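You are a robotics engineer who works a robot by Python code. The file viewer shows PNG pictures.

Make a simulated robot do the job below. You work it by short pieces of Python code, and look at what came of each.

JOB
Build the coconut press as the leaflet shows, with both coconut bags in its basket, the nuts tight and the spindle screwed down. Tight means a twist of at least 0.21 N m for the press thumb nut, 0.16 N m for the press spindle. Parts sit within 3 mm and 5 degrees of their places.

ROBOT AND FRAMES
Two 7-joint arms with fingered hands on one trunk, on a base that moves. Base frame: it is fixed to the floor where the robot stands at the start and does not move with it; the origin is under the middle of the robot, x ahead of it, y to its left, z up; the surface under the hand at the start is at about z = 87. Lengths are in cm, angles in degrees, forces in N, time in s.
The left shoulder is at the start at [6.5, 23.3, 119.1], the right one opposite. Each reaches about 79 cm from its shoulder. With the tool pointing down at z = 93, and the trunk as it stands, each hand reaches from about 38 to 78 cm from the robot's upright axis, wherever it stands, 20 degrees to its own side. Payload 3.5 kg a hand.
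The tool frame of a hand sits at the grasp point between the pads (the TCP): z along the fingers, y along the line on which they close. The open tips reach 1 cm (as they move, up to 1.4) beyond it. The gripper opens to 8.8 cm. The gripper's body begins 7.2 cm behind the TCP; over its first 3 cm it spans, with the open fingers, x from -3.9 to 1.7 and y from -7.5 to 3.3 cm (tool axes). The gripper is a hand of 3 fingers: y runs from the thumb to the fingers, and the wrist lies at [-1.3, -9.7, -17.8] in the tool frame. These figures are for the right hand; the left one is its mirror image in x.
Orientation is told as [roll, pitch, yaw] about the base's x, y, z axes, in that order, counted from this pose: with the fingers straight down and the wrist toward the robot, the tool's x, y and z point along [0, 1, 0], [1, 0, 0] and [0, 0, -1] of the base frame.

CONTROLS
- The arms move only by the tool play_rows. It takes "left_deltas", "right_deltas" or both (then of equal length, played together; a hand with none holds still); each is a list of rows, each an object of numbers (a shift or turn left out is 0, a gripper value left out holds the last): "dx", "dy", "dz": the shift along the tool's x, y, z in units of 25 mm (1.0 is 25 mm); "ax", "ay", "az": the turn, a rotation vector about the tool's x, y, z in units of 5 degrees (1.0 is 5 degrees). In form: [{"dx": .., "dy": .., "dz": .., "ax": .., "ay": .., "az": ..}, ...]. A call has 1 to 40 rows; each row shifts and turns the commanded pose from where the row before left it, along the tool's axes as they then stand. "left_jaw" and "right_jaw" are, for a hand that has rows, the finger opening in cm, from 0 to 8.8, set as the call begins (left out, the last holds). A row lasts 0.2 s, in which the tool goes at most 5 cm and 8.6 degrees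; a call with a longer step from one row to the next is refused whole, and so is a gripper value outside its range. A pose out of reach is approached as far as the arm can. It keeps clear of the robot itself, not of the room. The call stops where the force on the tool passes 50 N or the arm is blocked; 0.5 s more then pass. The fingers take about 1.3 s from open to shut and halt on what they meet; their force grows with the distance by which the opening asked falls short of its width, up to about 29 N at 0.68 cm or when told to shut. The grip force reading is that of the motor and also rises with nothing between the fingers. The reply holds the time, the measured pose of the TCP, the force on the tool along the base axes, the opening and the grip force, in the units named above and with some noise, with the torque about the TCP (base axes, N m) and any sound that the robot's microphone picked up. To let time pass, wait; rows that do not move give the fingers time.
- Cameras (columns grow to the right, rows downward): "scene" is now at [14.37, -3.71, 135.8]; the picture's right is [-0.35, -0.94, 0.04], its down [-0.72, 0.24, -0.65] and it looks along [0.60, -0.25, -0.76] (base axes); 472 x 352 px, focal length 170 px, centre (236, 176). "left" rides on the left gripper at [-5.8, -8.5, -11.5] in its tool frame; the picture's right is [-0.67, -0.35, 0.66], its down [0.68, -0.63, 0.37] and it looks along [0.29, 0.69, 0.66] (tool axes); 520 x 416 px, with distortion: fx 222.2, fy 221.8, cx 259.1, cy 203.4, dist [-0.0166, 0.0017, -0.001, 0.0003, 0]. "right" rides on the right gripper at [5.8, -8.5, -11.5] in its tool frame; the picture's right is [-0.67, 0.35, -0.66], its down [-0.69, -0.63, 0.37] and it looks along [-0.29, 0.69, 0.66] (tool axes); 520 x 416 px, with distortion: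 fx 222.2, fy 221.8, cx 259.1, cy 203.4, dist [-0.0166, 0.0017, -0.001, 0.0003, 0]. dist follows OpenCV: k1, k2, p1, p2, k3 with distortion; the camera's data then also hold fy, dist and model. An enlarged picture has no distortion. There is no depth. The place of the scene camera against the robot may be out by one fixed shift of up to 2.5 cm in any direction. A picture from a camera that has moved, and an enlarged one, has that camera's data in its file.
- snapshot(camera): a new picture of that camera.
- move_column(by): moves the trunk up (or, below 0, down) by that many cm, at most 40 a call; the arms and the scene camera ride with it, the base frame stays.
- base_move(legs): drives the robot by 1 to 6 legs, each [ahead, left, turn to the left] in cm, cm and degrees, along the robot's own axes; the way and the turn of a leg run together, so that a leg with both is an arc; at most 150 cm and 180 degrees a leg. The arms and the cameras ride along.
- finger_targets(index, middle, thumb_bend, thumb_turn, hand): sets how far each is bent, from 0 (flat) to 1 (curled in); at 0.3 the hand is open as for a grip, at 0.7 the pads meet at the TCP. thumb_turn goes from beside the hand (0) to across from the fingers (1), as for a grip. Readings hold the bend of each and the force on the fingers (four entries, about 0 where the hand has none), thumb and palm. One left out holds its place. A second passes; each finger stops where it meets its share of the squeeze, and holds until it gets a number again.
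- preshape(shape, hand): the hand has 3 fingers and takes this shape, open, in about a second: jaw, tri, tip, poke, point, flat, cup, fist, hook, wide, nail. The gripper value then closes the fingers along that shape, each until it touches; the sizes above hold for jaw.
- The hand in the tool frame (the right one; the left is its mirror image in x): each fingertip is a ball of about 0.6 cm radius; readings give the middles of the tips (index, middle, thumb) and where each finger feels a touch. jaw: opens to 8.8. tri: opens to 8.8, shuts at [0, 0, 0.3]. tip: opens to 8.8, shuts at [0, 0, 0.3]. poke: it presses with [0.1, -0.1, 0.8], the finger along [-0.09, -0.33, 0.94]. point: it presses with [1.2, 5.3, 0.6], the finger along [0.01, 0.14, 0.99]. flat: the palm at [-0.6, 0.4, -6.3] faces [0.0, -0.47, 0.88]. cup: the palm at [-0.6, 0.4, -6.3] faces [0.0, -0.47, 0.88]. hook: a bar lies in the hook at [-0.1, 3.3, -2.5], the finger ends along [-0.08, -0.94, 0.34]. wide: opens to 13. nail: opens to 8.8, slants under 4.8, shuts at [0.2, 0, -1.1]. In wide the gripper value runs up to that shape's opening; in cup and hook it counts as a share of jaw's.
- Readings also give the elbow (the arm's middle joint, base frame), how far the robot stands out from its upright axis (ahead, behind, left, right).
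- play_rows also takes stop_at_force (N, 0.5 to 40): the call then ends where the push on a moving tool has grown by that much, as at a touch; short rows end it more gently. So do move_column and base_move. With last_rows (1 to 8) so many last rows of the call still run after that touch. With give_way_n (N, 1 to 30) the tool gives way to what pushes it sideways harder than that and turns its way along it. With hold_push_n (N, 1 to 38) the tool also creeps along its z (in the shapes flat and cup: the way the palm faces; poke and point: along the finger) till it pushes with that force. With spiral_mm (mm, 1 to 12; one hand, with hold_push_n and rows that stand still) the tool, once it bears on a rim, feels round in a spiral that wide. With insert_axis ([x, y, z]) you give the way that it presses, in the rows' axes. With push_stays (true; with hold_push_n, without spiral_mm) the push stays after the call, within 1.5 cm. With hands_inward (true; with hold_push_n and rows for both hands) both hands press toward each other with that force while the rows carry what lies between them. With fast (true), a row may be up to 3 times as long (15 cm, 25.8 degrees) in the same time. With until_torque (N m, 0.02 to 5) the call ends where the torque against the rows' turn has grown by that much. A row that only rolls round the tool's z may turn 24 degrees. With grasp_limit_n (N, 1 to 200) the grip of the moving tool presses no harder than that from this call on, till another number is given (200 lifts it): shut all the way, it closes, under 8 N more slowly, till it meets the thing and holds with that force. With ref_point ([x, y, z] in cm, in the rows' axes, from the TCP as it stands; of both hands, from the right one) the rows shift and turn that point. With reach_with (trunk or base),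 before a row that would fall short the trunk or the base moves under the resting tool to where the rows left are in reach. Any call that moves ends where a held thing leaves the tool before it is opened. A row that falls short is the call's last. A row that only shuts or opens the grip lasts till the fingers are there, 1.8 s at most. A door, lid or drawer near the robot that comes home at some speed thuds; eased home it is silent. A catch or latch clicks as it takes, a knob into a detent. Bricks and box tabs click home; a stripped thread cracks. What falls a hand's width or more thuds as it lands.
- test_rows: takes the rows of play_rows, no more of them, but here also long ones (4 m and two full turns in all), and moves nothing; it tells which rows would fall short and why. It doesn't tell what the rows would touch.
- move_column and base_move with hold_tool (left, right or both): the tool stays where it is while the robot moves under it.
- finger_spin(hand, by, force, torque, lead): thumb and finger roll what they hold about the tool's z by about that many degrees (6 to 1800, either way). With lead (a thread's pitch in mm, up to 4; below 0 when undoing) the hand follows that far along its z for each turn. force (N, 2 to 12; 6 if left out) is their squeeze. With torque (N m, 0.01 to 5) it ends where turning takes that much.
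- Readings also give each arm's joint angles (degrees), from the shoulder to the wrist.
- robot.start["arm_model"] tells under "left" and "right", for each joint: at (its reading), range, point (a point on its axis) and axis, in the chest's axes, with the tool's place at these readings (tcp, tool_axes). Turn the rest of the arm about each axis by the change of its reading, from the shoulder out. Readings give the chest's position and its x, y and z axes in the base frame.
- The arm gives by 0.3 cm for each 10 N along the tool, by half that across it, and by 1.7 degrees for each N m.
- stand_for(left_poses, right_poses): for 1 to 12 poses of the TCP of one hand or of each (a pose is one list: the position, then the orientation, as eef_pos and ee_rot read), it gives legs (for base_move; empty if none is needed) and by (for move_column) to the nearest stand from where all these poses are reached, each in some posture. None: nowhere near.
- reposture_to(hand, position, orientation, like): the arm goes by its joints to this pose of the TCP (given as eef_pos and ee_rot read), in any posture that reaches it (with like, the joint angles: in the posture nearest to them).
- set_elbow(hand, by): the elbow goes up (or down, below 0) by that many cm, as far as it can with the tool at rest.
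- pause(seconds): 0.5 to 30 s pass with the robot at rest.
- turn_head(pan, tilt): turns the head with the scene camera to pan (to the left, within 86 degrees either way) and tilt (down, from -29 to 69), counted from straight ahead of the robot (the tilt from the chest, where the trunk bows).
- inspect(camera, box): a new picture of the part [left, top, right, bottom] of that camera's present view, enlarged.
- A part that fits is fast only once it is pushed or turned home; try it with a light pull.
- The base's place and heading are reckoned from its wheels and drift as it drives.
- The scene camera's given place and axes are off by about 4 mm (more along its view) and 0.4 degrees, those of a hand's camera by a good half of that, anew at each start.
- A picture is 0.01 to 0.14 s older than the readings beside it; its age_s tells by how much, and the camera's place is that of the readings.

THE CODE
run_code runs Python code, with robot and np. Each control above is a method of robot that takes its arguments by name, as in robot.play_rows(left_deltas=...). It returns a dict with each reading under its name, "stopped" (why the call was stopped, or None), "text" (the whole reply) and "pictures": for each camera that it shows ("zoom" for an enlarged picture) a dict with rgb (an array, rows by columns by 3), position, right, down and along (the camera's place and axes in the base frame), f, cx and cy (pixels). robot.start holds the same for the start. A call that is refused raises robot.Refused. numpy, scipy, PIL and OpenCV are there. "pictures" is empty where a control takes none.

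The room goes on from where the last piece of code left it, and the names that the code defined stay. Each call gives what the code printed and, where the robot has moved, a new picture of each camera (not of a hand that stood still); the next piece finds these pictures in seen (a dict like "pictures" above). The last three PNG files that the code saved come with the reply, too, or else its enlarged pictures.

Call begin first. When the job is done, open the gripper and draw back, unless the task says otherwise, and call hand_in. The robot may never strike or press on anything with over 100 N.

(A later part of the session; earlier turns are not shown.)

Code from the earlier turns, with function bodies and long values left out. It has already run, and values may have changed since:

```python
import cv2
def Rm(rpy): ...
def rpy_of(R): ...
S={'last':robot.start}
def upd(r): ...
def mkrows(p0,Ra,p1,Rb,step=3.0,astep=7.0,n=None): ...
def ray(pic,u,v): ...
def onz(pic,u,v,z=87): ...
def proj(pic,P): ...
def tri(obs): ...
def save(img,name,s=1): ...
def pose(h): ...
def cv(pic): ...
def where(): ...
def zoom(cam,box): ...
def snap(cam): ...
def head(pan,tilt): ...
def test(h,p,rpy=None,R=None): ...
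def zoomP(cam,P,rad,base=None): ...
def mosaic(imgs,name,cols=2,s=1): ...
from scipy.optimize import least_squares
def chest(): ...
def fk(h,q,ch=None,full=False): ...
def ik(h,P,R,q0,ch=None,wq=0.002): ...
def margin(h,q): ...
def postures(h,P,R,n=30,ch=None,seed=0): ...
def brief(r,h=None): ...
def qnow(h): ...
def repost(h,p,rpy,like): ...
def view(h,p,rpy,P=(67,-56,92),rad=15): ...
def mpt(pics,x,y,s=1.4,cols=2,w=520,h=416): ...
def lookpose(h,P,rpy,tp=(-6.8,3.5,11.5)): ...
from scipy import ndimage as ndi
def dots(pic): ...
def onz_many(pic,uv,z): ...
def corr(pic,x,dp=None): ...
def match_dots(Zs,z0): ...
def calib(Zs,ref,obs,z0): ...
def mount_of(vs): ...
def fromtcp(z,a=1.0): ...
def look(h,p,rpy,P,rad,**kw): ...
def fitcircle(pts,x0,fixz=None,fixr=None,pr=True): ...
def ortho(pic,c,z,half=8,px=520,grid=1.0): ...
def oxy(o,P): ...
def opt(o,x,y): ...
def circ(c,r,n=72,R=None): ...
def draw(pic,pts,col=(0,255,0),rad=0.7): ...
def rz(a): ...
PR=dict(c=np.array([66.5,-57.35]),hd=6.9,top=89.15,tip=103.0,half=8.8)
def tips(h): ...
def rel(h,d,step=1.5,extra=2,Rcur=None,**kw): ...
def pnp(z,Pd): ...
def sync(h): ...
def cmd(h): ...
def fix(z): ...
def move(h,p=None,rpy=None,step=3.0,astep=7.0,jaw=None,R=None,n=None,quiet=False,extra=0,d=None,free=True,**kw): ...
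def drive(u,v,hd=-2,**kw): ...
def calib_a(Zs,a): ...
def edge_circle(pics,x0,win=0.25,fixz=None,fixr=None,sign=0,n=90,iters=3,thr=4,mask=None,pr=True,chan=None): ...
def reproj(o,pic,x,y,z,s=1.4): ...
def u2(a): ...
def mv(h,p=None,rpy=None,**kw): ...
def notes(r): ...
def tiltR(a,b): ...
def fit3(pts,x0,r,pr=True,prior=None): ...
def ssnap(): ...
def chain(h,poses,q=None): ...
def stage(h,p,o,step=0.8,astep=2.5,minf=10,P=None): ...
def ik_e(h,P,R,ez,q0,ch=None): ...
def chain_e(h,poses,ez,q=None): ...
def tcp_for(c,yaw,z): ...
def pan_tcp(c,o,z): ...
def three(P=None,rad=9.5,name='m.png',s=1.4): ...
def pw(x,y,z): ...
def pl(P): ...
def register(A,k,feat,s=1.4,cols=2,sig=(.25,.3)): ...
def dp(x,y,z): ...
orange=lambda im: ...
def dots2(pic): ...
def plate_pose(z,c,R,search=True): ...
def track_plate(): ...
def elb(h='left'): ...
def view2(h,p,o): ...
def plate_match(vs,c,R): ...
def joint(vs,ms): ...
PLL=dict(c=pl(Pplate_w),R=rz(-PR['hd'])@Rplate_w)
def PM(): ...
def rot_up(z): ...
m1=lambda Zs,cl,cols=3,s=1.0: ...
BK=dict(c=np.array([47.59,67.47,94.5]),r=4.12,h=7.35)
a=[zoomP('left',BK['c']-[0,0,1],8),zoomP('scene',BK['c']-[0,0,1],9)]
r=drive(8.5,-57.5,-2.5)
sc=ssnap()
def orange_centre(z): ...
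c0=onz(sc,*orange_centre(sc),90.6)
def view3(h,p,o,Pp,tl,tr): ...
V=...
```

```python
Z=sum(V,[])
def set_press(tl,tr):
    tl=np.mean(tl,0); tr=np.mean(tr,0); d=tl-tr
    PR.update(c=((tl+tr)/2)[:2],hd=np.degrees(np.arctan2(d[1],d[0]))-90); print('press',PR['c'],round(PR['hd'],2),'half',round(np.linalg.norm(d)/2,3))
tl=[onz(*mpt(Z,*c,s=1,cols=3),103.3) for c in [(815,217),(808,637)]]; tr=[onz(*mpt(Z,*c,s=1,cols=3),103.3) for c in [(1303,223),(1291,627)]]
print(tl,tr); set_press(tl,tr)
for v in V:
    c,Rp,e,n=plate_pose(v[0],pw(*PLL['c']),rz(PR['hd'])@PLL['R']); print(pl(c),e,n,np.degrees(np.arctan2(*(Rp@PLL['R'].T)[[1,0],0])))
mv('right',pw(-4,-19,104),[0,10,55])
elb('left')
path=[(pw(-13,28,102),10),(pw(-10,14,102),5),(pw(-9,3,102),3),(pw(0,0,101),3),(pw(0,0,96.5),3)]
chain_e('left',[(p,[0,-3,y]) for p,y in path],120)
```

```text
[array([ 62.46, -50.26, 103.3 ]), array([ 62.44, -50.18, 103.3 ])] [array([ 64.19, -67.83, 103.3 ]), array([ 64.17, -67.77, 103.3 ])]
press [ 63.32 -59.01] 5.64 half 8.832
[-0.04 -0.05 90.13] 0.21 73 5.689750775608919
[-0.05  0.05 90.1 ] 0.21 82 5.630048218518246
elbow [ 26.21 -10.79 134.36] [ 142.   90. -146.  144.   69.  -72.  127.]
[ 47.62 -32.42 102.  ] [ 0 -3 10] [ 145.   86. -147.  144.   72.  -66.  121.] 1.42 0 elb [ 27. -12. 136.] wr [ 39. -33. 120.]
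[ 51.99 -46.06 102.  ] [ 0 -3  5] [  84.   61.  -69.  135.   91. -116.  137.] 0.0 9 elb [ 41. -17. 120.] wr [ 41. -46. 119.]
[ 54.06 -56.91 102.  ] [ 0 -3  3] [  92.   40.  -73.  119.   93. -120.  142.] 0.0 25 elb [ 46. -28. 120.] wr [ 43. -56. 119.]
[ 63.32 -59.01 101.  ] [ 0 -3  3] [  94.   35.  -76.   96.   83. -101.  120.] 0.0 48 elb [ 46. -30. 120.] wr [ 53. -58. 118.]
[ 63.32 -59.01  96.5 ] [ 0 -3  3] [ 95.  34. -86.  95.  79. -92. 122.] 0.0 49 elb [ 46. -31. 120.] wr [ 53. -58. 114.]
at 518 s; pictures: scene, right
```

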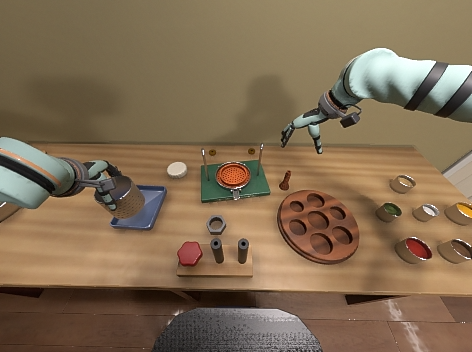

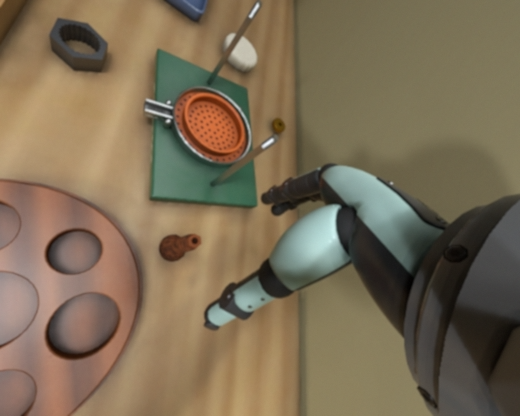

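```python
r=mv('left',[54,-30,101.5],[0,-3,10],step=1.2,astep=2); elb()
r=upd(robot.set_elbow(hand='left',by=-10)); elb(); print(r['left_finger forces'])
for p,y in [(pw(-10,14,101.5),5),(pw(-9,3,101.5),3),(pw(0,-0.1,101),3),(pw(0,-0.1,98.6),3)]:
    r=mv('left',p,[0,-3,y],step=1.2,astep=2,extra=1); print(r['left_finger forces'],r.get('left_touch')); elb()
A=three(P=pw(0,0,95),rad=8,s=1.4)
```

```text
elbow [ 27.62 -10.85 132.87] [ 135.   89. -139.  135.   68.  -63.  114.]
elbow [ 27.07  -7.15 123.27] [ 64.  92. -59. 135.  78. -85. 107.]
[9.2, 10.7, 0.0, 0.0, 19.6, 0.0]
[9.1, 10.6, 0.0, 0.1, 19.6, 0.1] [[-0.51, 4.09, -0.63], [0.91, 4.1, 0.43], [-0.04, -4.15, -1.03]]
elbow [ 40.6  -16.79 120.29] [  83.   62.  -68.  137.   91. -117.  138.]
[9.1, 10.6, 0.0, 0.0, 19.7, 0.1] [[-0.52, 4.1, -0.63], [0.9, 4.13, 0.39], [0.04, -4.11, -0.93]]
elbow [ 45.32 -28.01 119.43] [  91.   40.  -73.  120.   93. -121.  143.]
[9.1, 10.7, 0.0, 0.1, 19.4, 0.0] [[-0.51, 4.12, -0.6], [0.86, 4.0, 0.49], [-0.03, -4.23, -0.97]]
elbow [ 46.22 -30.67 117.01] [  88.   34.  -68.   97.   82. -110.  120.]
[9.2, 10.6, 0.0, 0.1, 19.4, 0.1] [[-0.52, 4.11, -0.62], [0.96, 4.13, 0.41], [0.02, -4.24, -1.0]]
elbow [ 45.93 -30.23 115.51] [  85.   33.  -69.   97.   78. -107.  119.]
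at 530 s; pictures: scene, left, m.png
```

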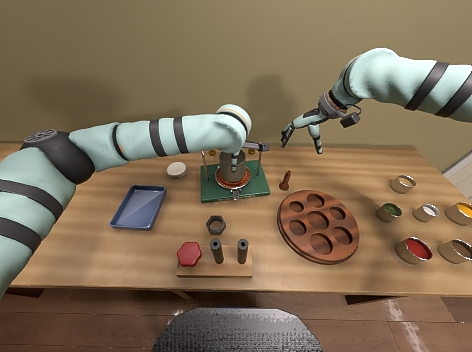

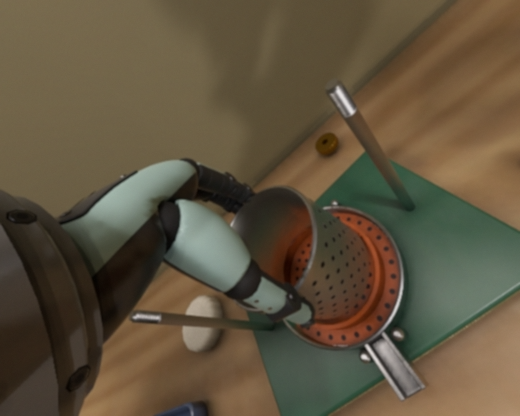

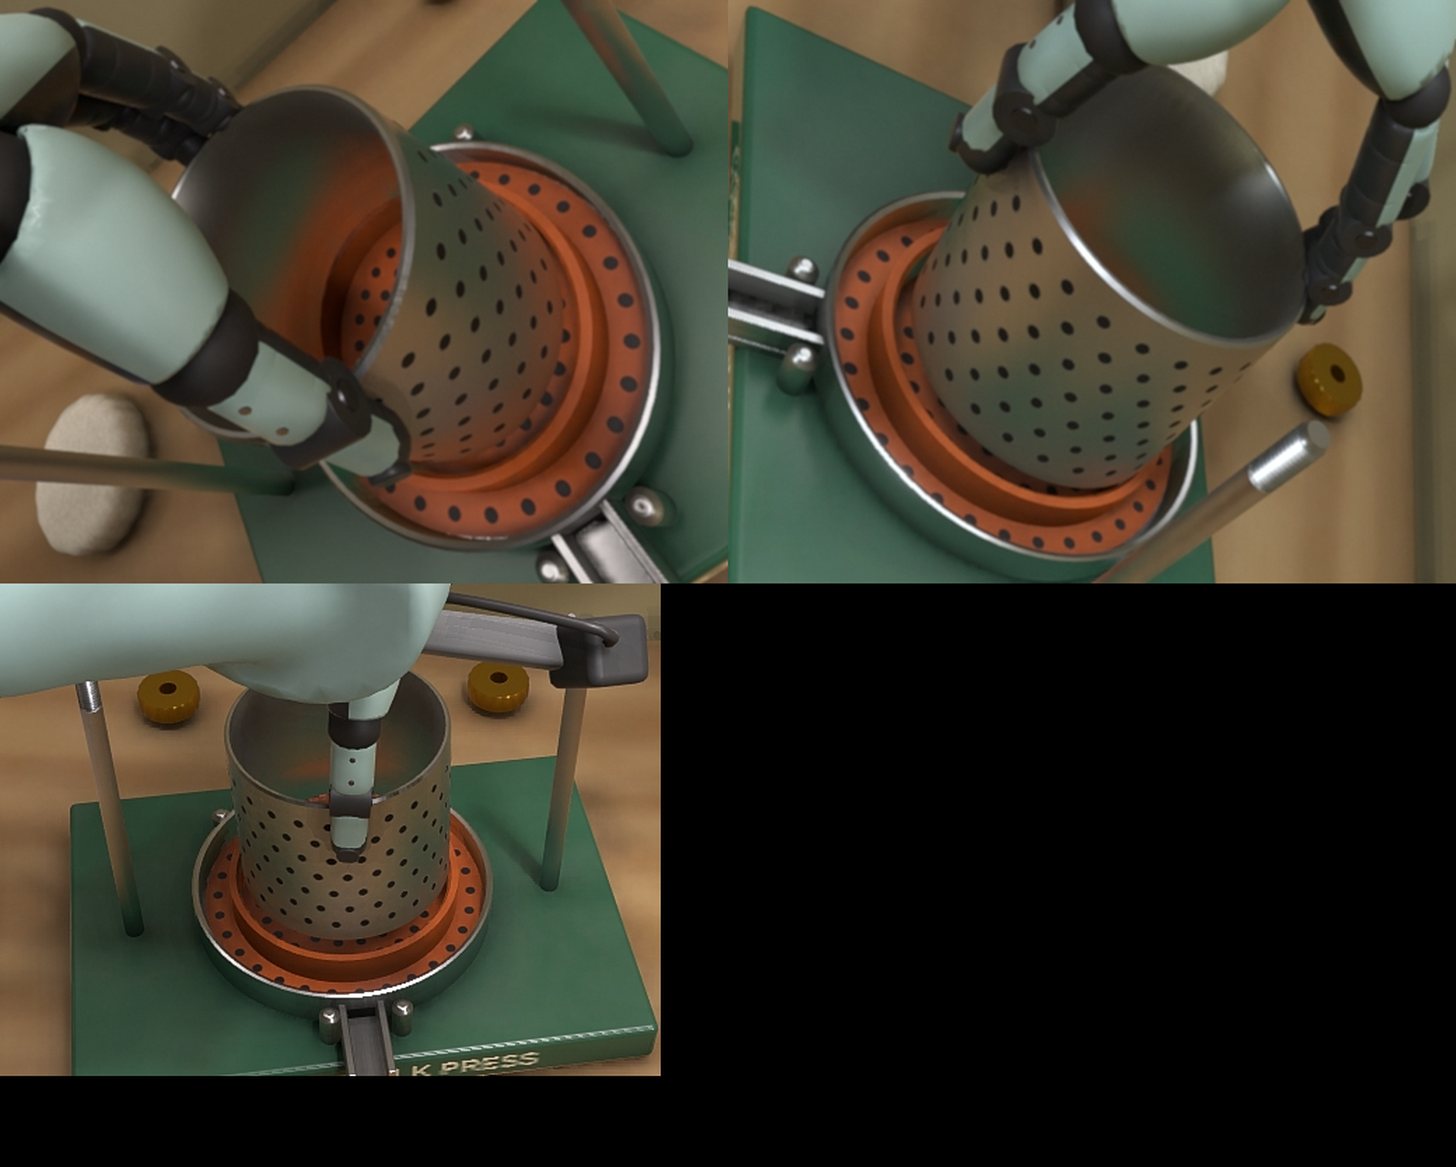

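```python
def fit_cyl(top,bot,x0,r,h):
    def od(pts): rs=[ray(*p) for p in pts]; return np.array([o for o,d in rs]),np.array([d for o,d in rs])
    (O1,D1),(O2,D2)=od(top),od(bot)
    def f(x):
        n=tiltR(*x[3:5])[:,2]; out=[]
        for O,D,c in((O1,D1,x[:3]+h*n),(O2,D2,x[:3])):
            t=((c-O)@n)/(D@n); out.append(np.linalg.norm(O+D*t[:,None]-c,axis=1)-r)
        return np.concatenate(out)
    s=least_squares(f,x0,loss='soft_l1',f_scale=0.05); n=tiltR(*s.x[3:5])[:,2]
    print('bottom',pl(s.x),'top',pl(s.x[:3]+h*n),'tilt',s.x[3:],'rms',round(float(np.sqrt(np.mean(s.fun**2))),3)); return s.x
register(A,0,dict(footR=(678,146),pBR=(464,132),pFR=(646,505),pFL=(551,568)))
register(A,1,dict(pFR=(801,355),pFL=(803,267),tipR=(1317,434),cFL=(750,7)))
register(A,2,dict(pFL=(331,1016),pFR=(403,1007),pBL=(220,816),footR=(549,886),footL=(134,931),nutR=(497,676),cBL=(71,805),cFR=(656,1026)))
top=[(172,195),(240,110),(310,85),(380,110),(413,175),(413,250),(395,325),(370,370),(225,437),(1032,170),(1075,245),(1150,315),(1230,344),(1280,332),(1304,290),(1290,200),(1240,120),(1175,70),(225,735),(250,780),(310,806),(400,792),(440,765),(451,730),(435,690)]
bot=[(562,320),(558,370),(530,425),(480,458),(420,467),(915,300),(925,360),(970,425),(1040,473),(1100,488),(1140,472),(245,895),(280,925),(335,940),(400,928),(440,895)]
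x=fit_cyl(m1(A,top,2,1.4),m1(A,bot,2,1.4),np.r_[pw(0,0,92.3),0,0],4.12,7.35); Rb=tiltR(*x[3:5])
mosaic([draw(draw(draw(z,circ(x,4.12,R=Rb)),circ(x[:3]+7.35*Rb[:,2],4.12,R=Rb)),circ(pw(0,0,91.5),4.33),(0,200,255)) for z in A],'m.png',3,1)
```

```text
reg 0 [ 0.06 -0.    0.09 -0.05 -0.05  0.12] res cm [-0.   -0.06 -0.    0.04 -0.03 -0.02  0.03  0.03]
reg 1 [ 0.07 -0.11 -0.1   0.18 -0.02 -0.19] res cm [ 0.01  0.04 -0.01  0.   -0.02  0.01  0.04 -0.07]
reg 2 [ 0.21  0.11 -0.09  0.2  -0.23 -0.01] res cm [-0.06  0.06  0.01  0.07  0.05  0.03  0.   -0.06 -0.   -0.05 -0.07  0.02  0.07 -0.06 -0.01 -0.03]
bottom [ 0.01 -0.04 92.12] top [-0.04  0.04 99.46] tilt [-0.61 -0.42] rms 0.101
at 530 s; pictures: m.png
```

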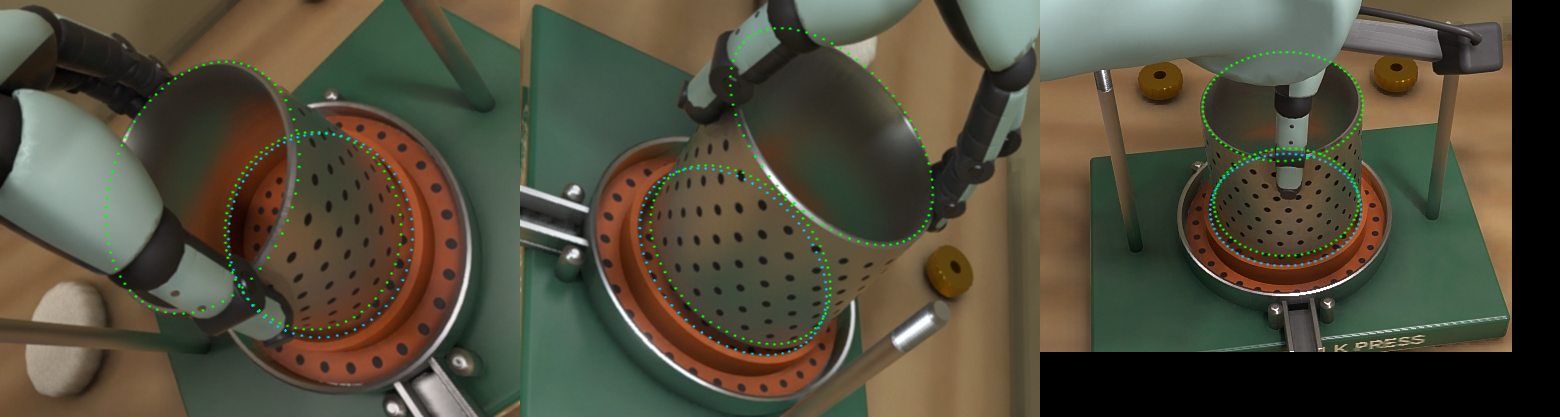

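```python
z0=pose('left')[0][2]
r=move('left',d=[0,0,-2.4],step=0.15,extra=2,stop_at_force=3.5,free=False); dz=z0-pose('left')[0][2]; print('sank',dz,r.get('left_touch'))
if dz>1.75:
    r=move('left',jaw=9.8,extra=7,free=False); print(r.get('left_touch'))
    mv('left',d=[0,0,4],step=0.8); r=upd(robot.preshape(shape='jaw',hand='left'))
    mv('left',pw(-3,1,109),[0,0,0],step=2); mv('left',pw(-5,7,109),[0,10,-15],extra=2)
A=three(P=pw(0,0,94),rad=8.5,s=1.4)
```

```text
left pos [ 63.37 -59.19  96.82] rot [ 0.  -3.2  2.7] F [0.34 0.23 0.5 ] T [-0.05 -0.08 -0.01] gap 7.97 gf 17.6 ff [9.7, 10.5, 0.0, 0.1, 19.3, 0.0] q [  83   32  -70   96   75 -105  119]
STOPPED stopped in row 16 (left hand): the force on the tool changed by as much as was asked; the commanded pose now l
sank 1.940000000000012 [[-0.48, 4.06, -0.52], [0.95, 3.99, 0.44], [0.04, -4.26, -1.02]]
left pos [ 63.36 -59.2   96.81] rot [ 0.  -3.2  2.7] F [-0.25 -0.2   0.1 ] T [ 0.02 -0.    0.01] gap 9.91 gf 0.0 ff [0.1, 0.0, 0.1, 0.0, 0.0, 0.1] q [  83   32  -70   96   75 -105  119]
None
at 541 s; pictures: scene, left, m.png
```

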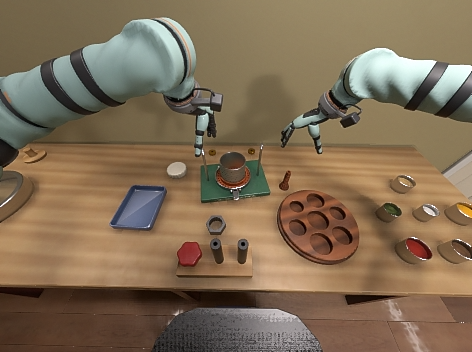

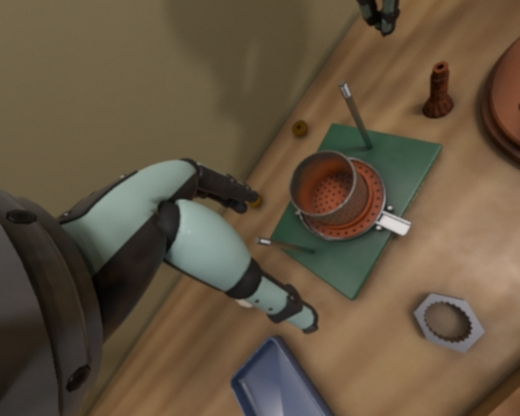

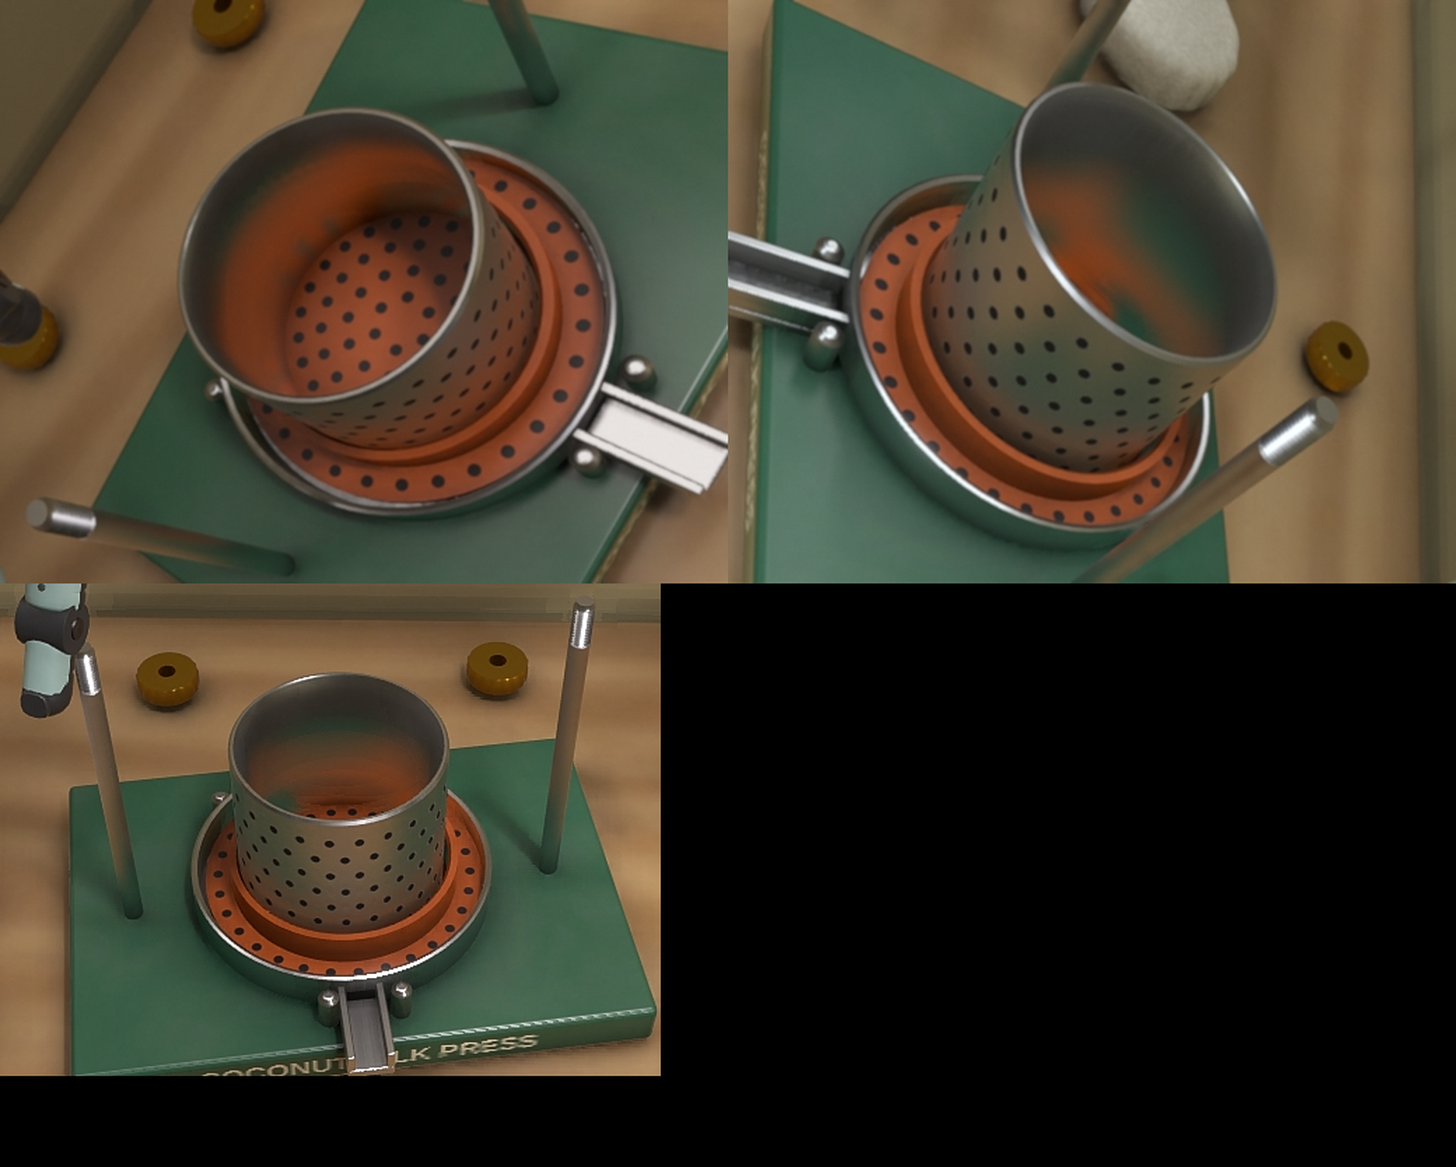

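```python
register(A,0,dict(footR=(544,95),footL=(286,565),pFR=(637,368),pFL=(587,459),pBL=(214,388),tipL=(40,514)))
register(A,1,dict(pFR=(824,335),pFL=(829,248),tipR=(1326,410)))
register(A,2,dict(pFL=(330,998),pFR=(402,990),pBL=(219,798),footR=(548,869),footL=(134,913),nutR=(497,660),cBL=(70,788),cFR=(655,1008),tipL=(85,651),tipR=(584,604)))
top=[(178,280),(200,200),(270,128),(355,107),(440,135),(486,220),(470,300),(420,370),(340,402),(280,407),(205,365),(1012,150),(1035,100),(1085,82),(1170,110),(1245,190),(1277,280),(1255,345),(1205,365),(1120,340),(1045,270),(229,750),(260,697),(338,673),(420,697),(450,748),(420,803),(345,827),(260,800)]
xk=fit3(m1(A,top,2,1.4),[*pw(0,0,97.5),0,0],4.12); print(pl(xk))
BKl=pl(xk)
Pb=pw(7.5,20.3,88.5); print(Pb)
PL=[(lookpose('left',Pb,o,tp),o) for o,tp in [([0,0,0],(-5,4,17.5)),([0,10,30],(-6,1,15)),([0,5,-35],(-8,4,15))]]
chain('left',PL)
mv('left',pw(-3,20,109),[0,5,0])
Zg=[look('left',p,o,Pb,6) for p,o in PL]
mosaic(Zg+[fix(zoomP('scene',Pb,6))],'m.png',2,1.2)
```

```text
reg 0 [ 0.01  0.07  0.12  0.01 -0.   -0.05] res cm [ 0.04 -0.03 -0.06  0.01  0.01  0.   -0.04 -0.02  0.04  0.07 -0.    0.  ]
reg 1 [ 0.12 -0.03 -0.15  0.1  -0.02 -0.12] res cm [ 0.07 -0.02 -0.02 -0.01 -0.02  0.03]
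reg 2 [ 0.08  0.13 -0.    0.19 -0.28 -0.  ] res cm [-0.04  0.06  0.02  0.04  0.08  0.07 -0.   -0.07 -0.   -0.02 -0.11  0.    0.11 -0.06 -0.03 -0.02 -0.06 -0.02  0.03  0.02]
circle3 [ 63.34 -59.02  97.57   1.37  -1.79] rms 0.075
[ 0.03 -0.01 97.57]
[ 68.78 -38.07  88.5 ]
[ 64.78 -33.07 106.  ] [0, 0, 0] [ 70.  72. -48. 107.  91. -92.  80.] 0.0 37 elb [ 36. -11. 119.] wr [ 55. -32. 124.]
[ 67.19 -32.06 103.45] [0, 10, 30] [  80.   64.  -60.   91.  100. -109.  110.] 0.0 53 elb [ 39. -15. 119.] wr [ 61. -34. 123.]
[ 71.18 -29.98 103.79] [0, 5, -35] [ 67.  58. -35.  73. 107. -92.  17.] 0.01 57 elb [ 39. -16. 114.] wr [ 65. -24. 122.]
at 549 s; pictures: scene, left, m.png
```

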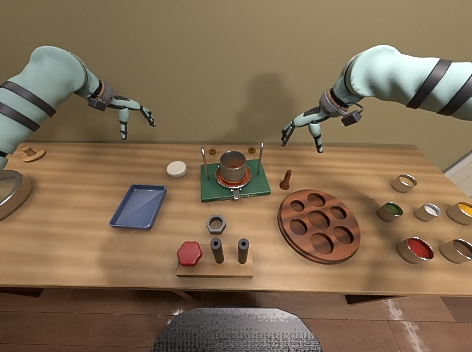

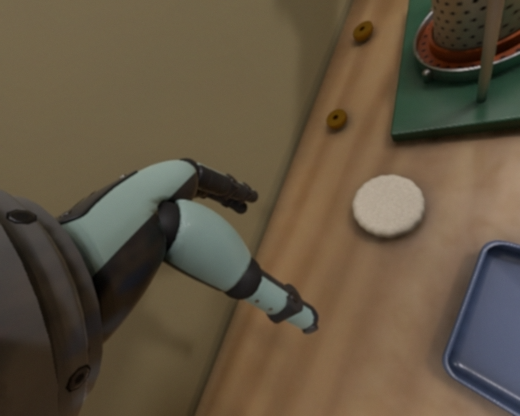

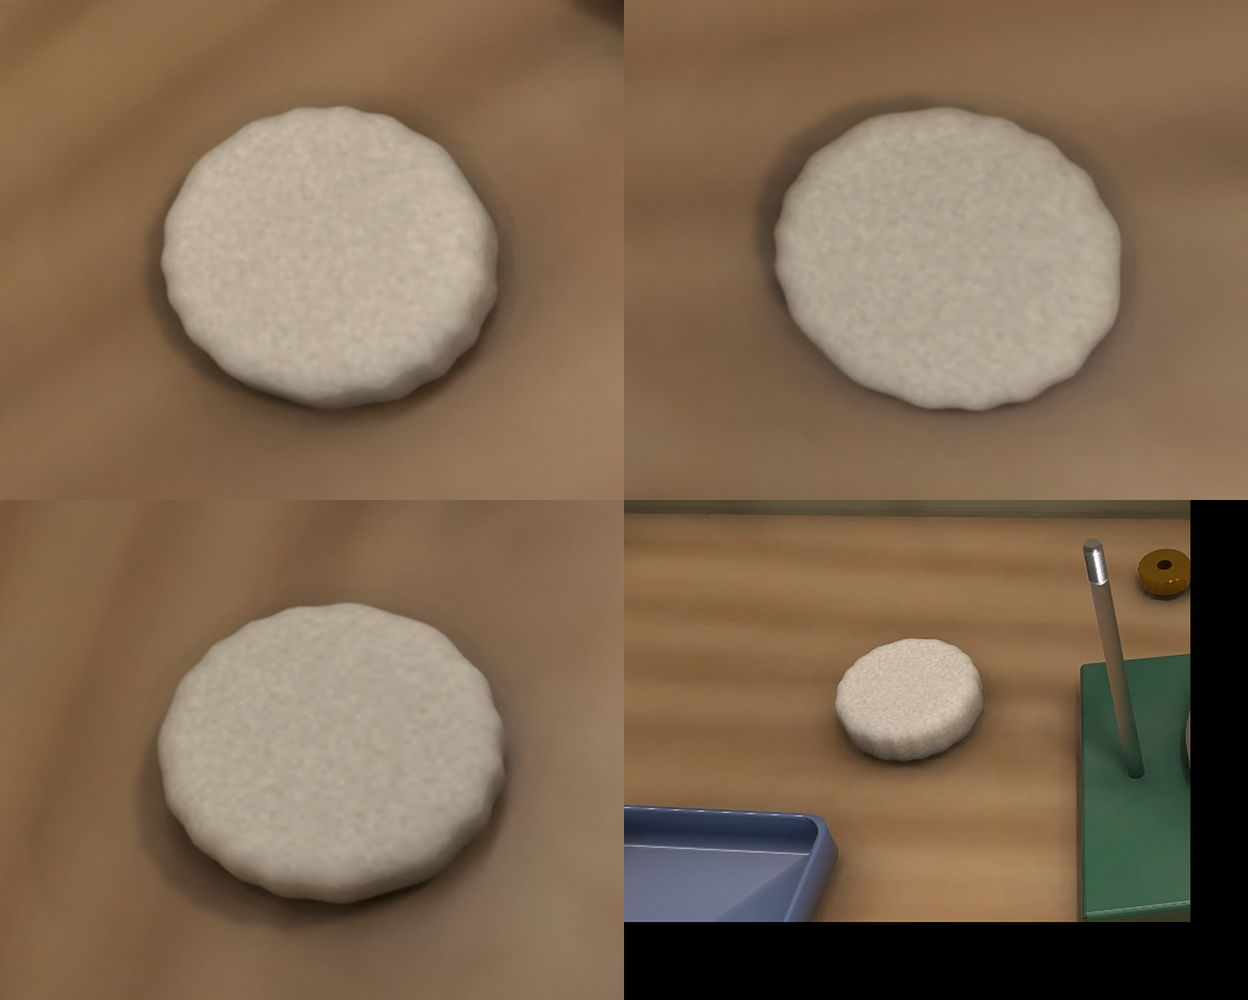

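```python
def white_mask(z):
    im=cv2.GaussianBlur(z['rgb'].astype(np.float32),(0,0),1.0); m=(im[...,2]/(im[...,0]+5)>0.72)&(im[...,0]>70)&(im[...,0]>=im[...,1])
    m=ndi.binary_opening(m,iterations=2); lab,n=ndi.label(m); h,w=m.shape
    k=np.argmax([ (lab[h//2-40:h//2+40,w//2-40:w//2+40]==i+1).sum() for i in range(n)])+1
    return ndi.binary_fill_holes(lab==k)
ANG=np.linspace(0,2*np.pi,48,endpoint=False); DIRS=np.c_[np.cos(ANG),np.sin(ANG)]
def puck(c,R,H,rr,Rt=None):
    pts=[]
    for t in np.linspace(0,np.pi/2,5):
        for sg in(1,-1): pts.append(circ([0,0,sg*(H/2-rr+rr*np.sin(t))],R-rr+rr*np.cos(t),48))
    pts=np.vstack(pts); return np.array(c)+(pts if Rt is None else pts@Rt.T)
def fit_bag(Zs,c0,fixed=None):
    sup=[]
    for z in Zs:
        yy,xx=np.nonzero(white_mask(z)); sup.append((np.c_[xx,yy]@DIRS.T).max(0))
    def f(x):
        R,H,rr=x[2:5] if fixed is None else fixed
        P=puck([x[0],x[1],87.15+H/2],R,H,rr)
        res=[((proj(z,P)@DIRS.T).max(0)-s)/(z['f']/np.linalg.norm(z['position']-P.mean(0)))*(0.4 if z['cam']=='scene' else 1) for z,s in zip(Zs,sup)]
        return np.r_[np.concatenate(res),(x[2:]-[3.7,2.2,0.6])*0.05]
    s=least_squares(f,[c0[0],c0[1],3.7,2.2,0.6],loss='soft_l1',f_scale=0.05); print('bag',s.x,'rms',np.sqrt(np.mean(s.fun**2))); return s.x
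zs=fix(zoomP('scene',Pb,6))
xg=fit_bag(Zg,Pb); xg2=fit_bag(Zg+[zs],Pb)
mosaic([draw(z,puck([xg[0],xg[1],87.15+xg[3]/2],*xg[2:5]),rad=0.5) for z in Zg+[zs]],'m.png',4,0.75)
```

```text
bag [ 68.5  -38.13   3.52   3.76   2.03] rms 0.05026537738088488
bag [ 68.55 -38.15   3.54   3.38   1.75] rms 0.07984222823063533
at 549 s; pictures: m.png
```

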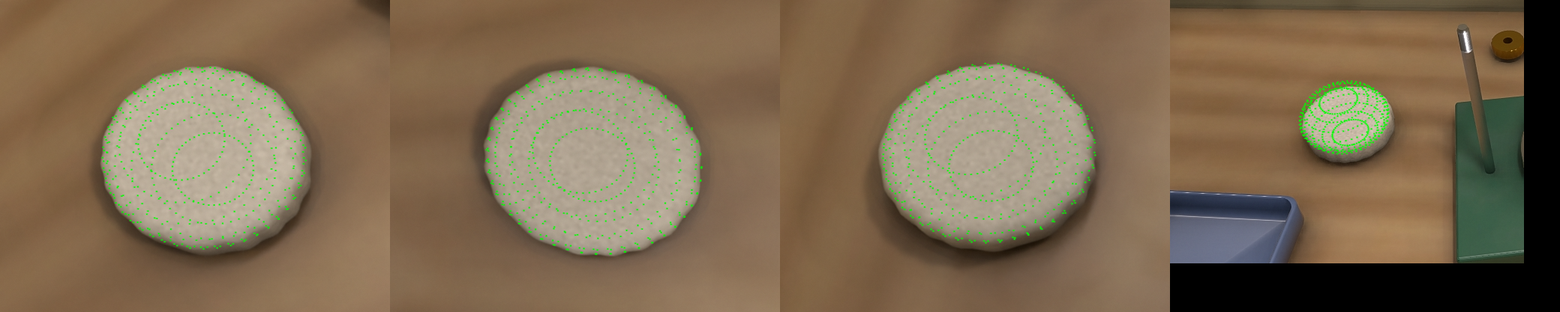

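```python
def white_mask(z,th=0.64):
    im=cv2.GaussianBlur(z['rgb'].astype(np.float32),(0,0),1.0); m=(im[...,2]/(im[...,0]+5)>th)&(im[...,0]>60)&(im[...,0]>=im[...,1])
    m=ndi.binary_opening(m,iterations=3); lab,n=ndi.label(m); h,w=m.shape
    k=np.argmax([ (lab[h//2-40:h//2+40,w//2-40:w//2+40]==i+1).sum() for i in range(n)])+1
    return ndi.binary_fill_holes(lab==k)
def fit_bag(Zs,c0,fixH=None):
    sup=[]
    for z in Zs:
        yy,xx=np.nonzero(white_mask(z)); sup.append((np.c_[xx,yy]@DIRS.T).max(0))
    def f(x):
        H=x[3] if fixH is None else fixH
        P=puck([x[0],x[1],87.15+H/2],x[2],H,0.65)
        res=[((proj(z,P)@DIRS.T).max(0)-s)/(z['f']/np.linalg.norm(z['position']-P.mean(0)))*(0.4 if z['cam']=='scene' else 1) for z,s in zip(Zs,sup)]
        return np.r_[np.concatenate(res),(x[2:]-[3.6,2.3])*0.05]
    s=least_squares(f,[c0[0],c0[1],3.6,2.3],loss='cauchy',f_scale=0.07); print('bag',s.x,'rms',np.sqrt(np.mean(s.fun**2))); return s.x
xg=fit_bag(Zg,Pb); xg=fit_bag(Zg+[zs],Pb)
ims=[]
for z in Zg+[zs]:
    q=draw(z,puck([xg[0],xg[1],87.15+xg[3]/2],xg[2],xg[3],0.65),rad=0.5); m=white_mask(z); q['rgb'][m&~ndi.binary_erosion(m)]=(255,0,0); ims.append(q)
mosaic(ims,'m.png',4,0.75)
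```

```text
bag [ 68.57 -38.11   3.58   2.56] rms 0.20153655743831314
bag [ 68.6  -38.12   3.6    2.45] rms 0.1795915478873262
at 549 s; pictures: m.png
```

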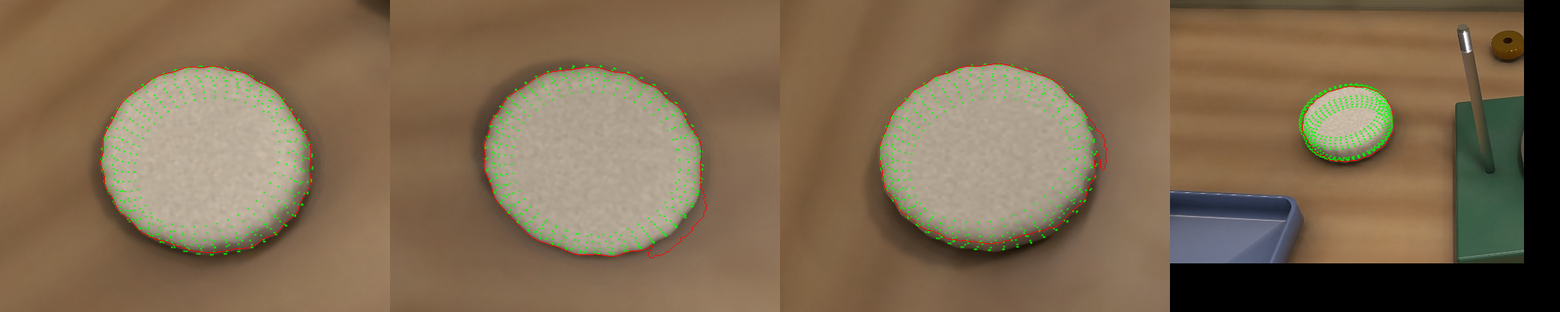

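```python
BG=np.array([68.58,-38.12,88.35]); oG=[0,0,-20]
Tg=BG-Rm(oG)@np.array([0.12,0,0])
mv('left',[*Tg[:2],97],oG,jaw=8.6); mv('left',[*Tg[:2],91.5],oG,step=1.5,extra=1)
r=move('left',[*Tg[:2],88.85],oG,step=0.4,extra=1,stop_at_force=2); elb()
r=move('left',jaw=0,extra=10,free=False,grasp_limit_n=8); print(r['left_fingertips'],r.get('left_touch'))
r=move('left',d=[0,0,1.5],step=0.3,extra=4); print(r['left_fingertips'],r.get('left_touch'),r['left_mean force'])
a=[zoomP('left',BG+[0,0,1.5],6.5),zoomP('scene',BG+[0,0,2],7)]
for i in range(2):
    r=upd(robot.pause(seconds=2.5)); print(r.get('left_touch'),r['left_mean force'],r['left_finger forces'],r['left_finger_force'])
mosaic(a+[zoomP('left',BG+[0,0,1.5],6.5),zoomP('scene',BG+[0,0,2],7)],'m.png',2,1.1)
```

```text
left pos [ 68.42 -38.12  88.89] rot [  0.1   0.  -20.1] F [0.18 0.39 0.2 ] T [-0.    0.01 -0.01] gap 7.87 gf 0.1 ff [0.0, 0.1, 0.0, 0.1, 0.1, 0.1] q [ 51  52 -43  91  71 -70  46]
elbow [ 36.7  -16.28 106.03] [ 51.  52. -43.  91.  71. -70.  46.]
left pos [ 68.43 -38.13  88.93] rot [  0.    0.  -20.1] F [-0.12 -0.26  1.  ] T [ 0.02 -0.   -0.04] gap 6.74 gf 8.2 ff [6.0, 2.2, 0.0, 0.1, 8.2, 0.0] q [ 51  52 -43  91  71 -70  46]
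[[-0.53, 4.09, 0.38], [0.95, 3.98, 0.26], [-0.13, -3.95, 0.32]] [[-0.35, 3.57, 0.4], [0.83, 3.62, 0.36], [-0.03, -3.49, 0.29]]
left pos [ 68.4  -38.16  90.23] rot [  0.1   0.  -20.1] F [-0.18  0.47 -0.8 ] T [-0.01  0.02  0.04] gap 6.53 gf 8.2 ff [6.5, 2.4, 0.0, 0.0, 8.7, 0.0] q [ 52  53 -43  92  72 -72  47]
[[-0.49, 3.85, 0.24], [0.95, 3.98, 0.26], [0.02, -3.93, 0.22]] [[-0.32, 3.58, 0.29], [0.78, 3.61, 0.42], [-0.04, -3.56, 0.14]] [0.21, 0.18, -0.87]
[[-0.42, 3.66, 0.4], [0.82, 3.62, 0.36], [-0.08, -3.53, 0.37]] [0.08, 0.01, -0.56] [6.4, 3.0, 0.0, 0.0, 8.9, 0.0] 7.7
[[-0.4, 3.56, 0.24], [0.82, 3.63, 0.39], [0.08, -3.47, 0.34]] [0.0, -0.09, -0.67] [5.9, 3.2, 0.0, 0.0, 8.7, 0.0] 8.1
at 564 s; pictures: scene, left, m.png
```

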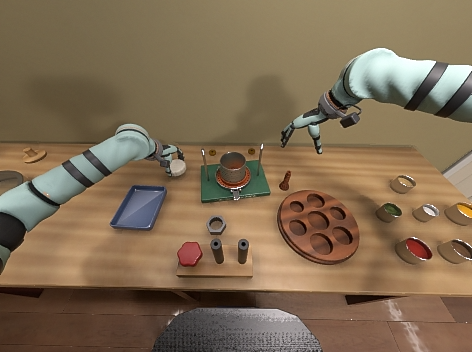

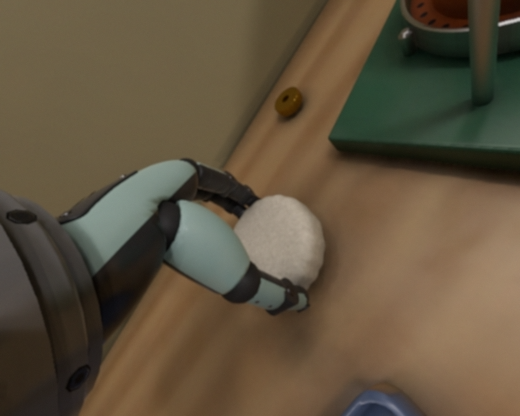

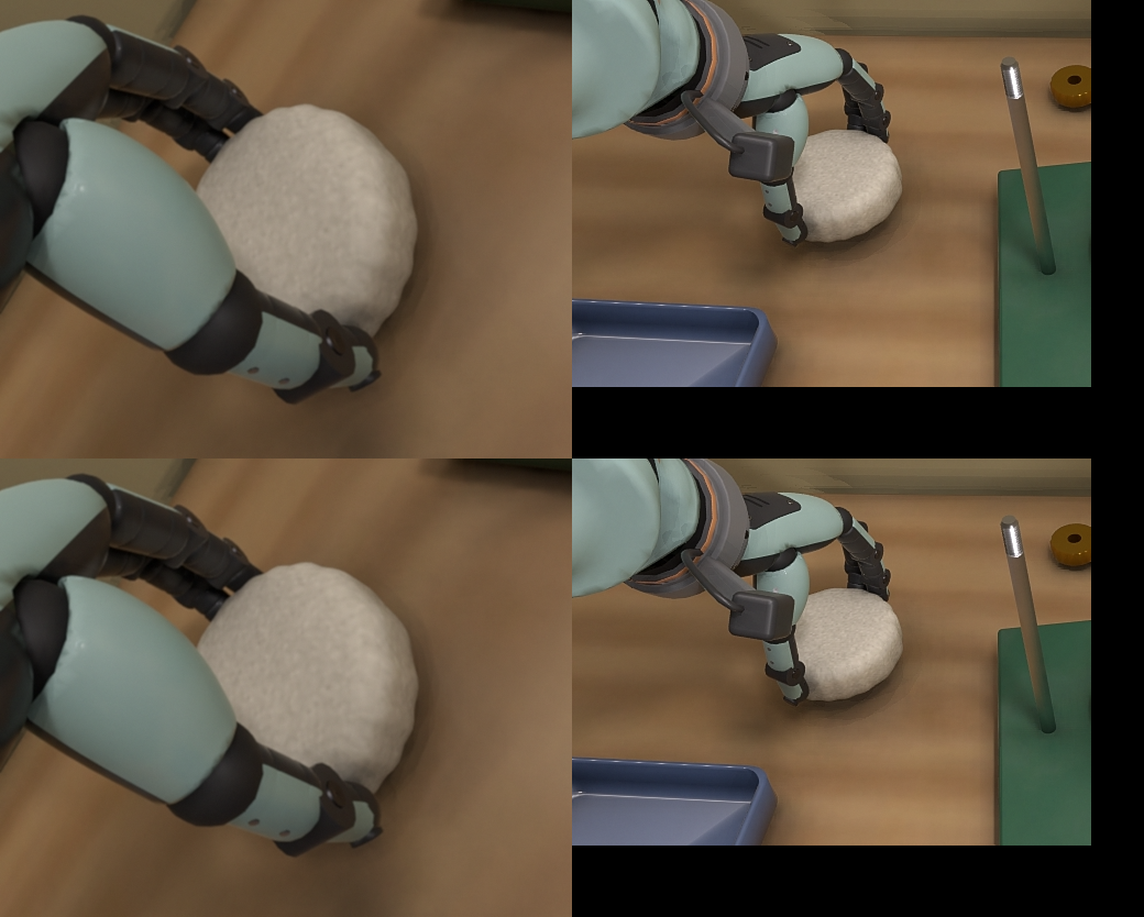

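```python
r=mv('left',[63,-36,95],[0,0,-10],step=1.2,astep=2)
r=upd(robot.set_elbow(hand='left',by=6)); elb()
off=np.array([0.12,0.04,0])
def over(x,y,z,yaw=3): return pw(x,y,z)-Rm([0,0,yaw])@off
for p,y in [(pw(-10,16,99),0),(pw(-9,3,100.8),3),(over(0,0,100.8),3),(over(0,0,99.6),3)]:
    r=mv('left',p,[0,0,y],step=1.2,astep=2,extra=1); print(r['left_finger forces'],r.get('left_touch'))
A=three(P=pw(0,0,98),rad=6.5,s=1.3)
```

```text
elbow [ 34.97 -11.23 116.31] [ 65.  72. -62. 111.  74. -70.  75.]
[6.2, 3.1, 0.0, 0.0, 8.9, 0.1] [[-0.41, 3.65, 0.27], [0.77, 3.61, 0.38], [-0.04, -3.49, 0.3]]
[6.4, 2.6, 0.0, 0.1, 8.9, 0.0] [[-0.52, 3.59, 0.28], [0.82, 3.62, 0.4], [-0.08, -3.51, 0.19]]
[6.3, 2.6, 0.0, 0.0, 8.9, 0.0] [[-0.58, 3.63, 0.28], [0.91, 3.6, 0.43], [-0.04, -3.53, 0.21]]
[6.9, 2.9, 0.0, 0.1, 9.2, 0.1] [[-0.41, 3.63, 0.3], [0.78, 3.58, 0.32], [-0.02, -3.54, 0.18]]
at 575 s; pictures: scene, left, m.png
```

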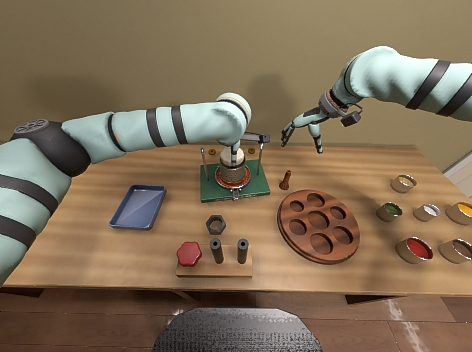

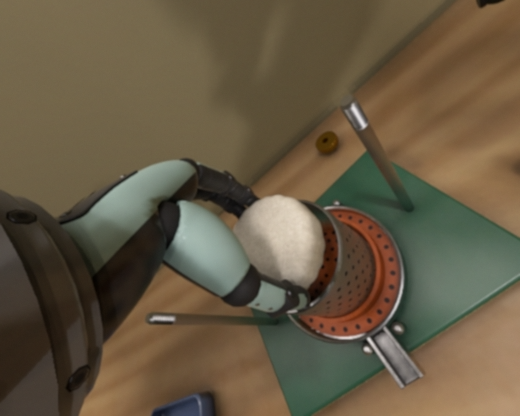

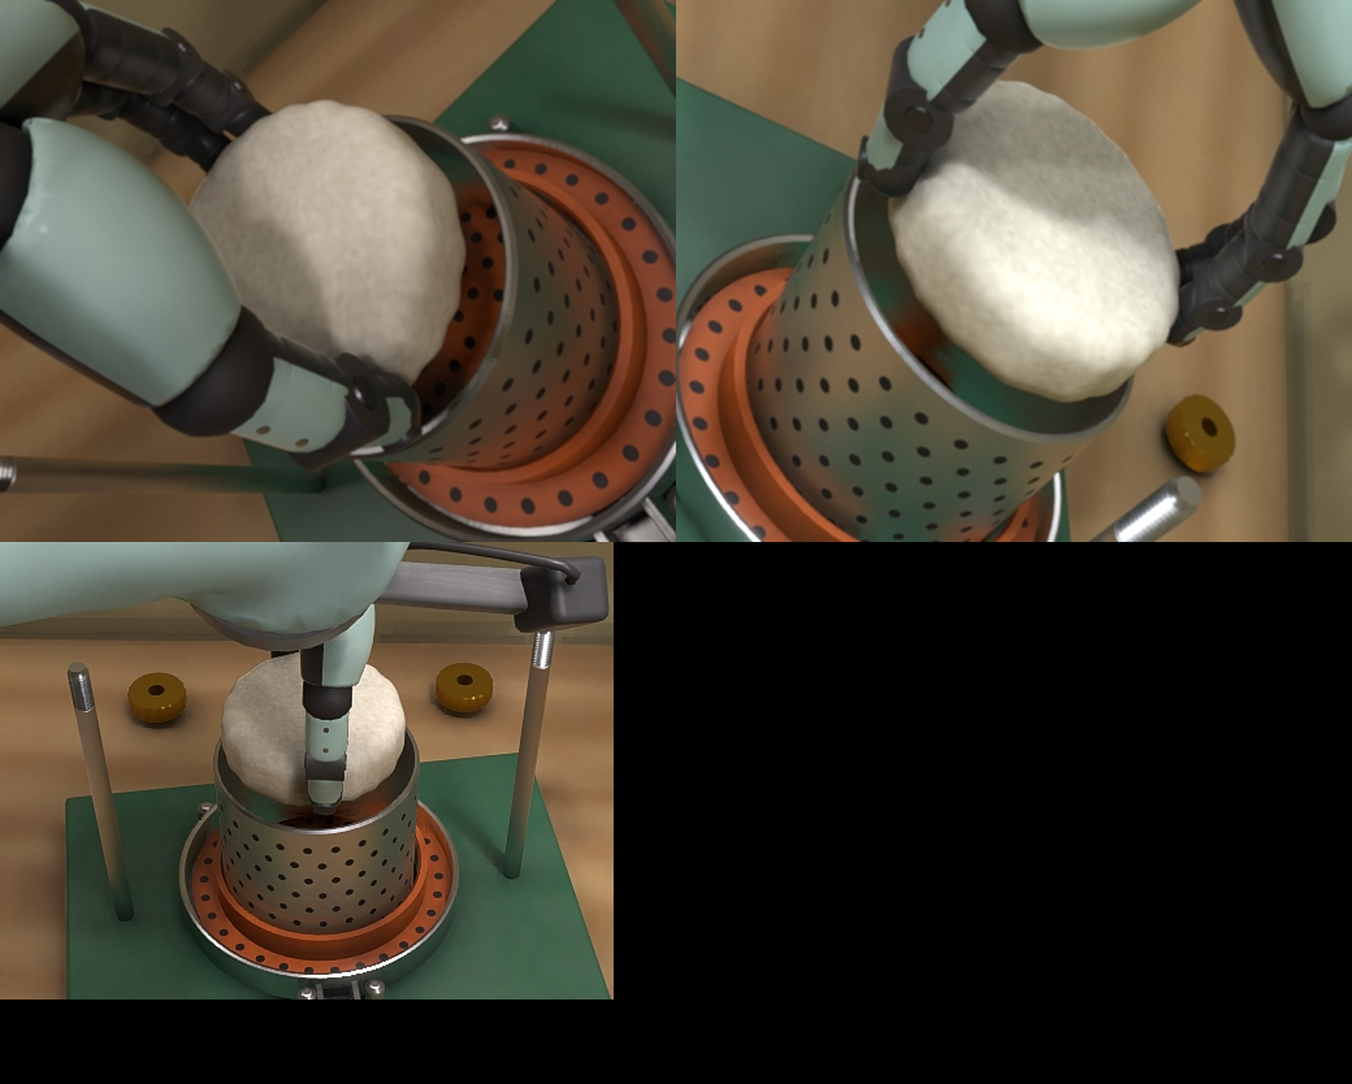

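```python
r=move('left',over(0,-0.03,98.62),step=0.15,extra=2,stop_at_force=1.5,free=False); print(r.get('left_touch'))
if r['stopped']: move('left',d=[0,0,0.1],quiet=True)
A=three(P=pw(0,0,98),rad=6.5,s=1.0)
```

```text
left pos [ 63.3  -59.18  98.47] rot [-0.1 -0.2  3.1] F [-0.95 -0.89  0.4 ] T [0.02 0.01 0.04] gap 6.38 gf 8.5 ff [6.8, 2.9, 0.1, 0.1, 9.2, 0.0] q [  87   33  -70   95   82 -106  118]
[[-0.35, 3.63, 0.27], [0.87, 3.58, 0.29], [0.02, -3.45, 0.13]]
at 577 s; pictures: scene, left, m.png
```

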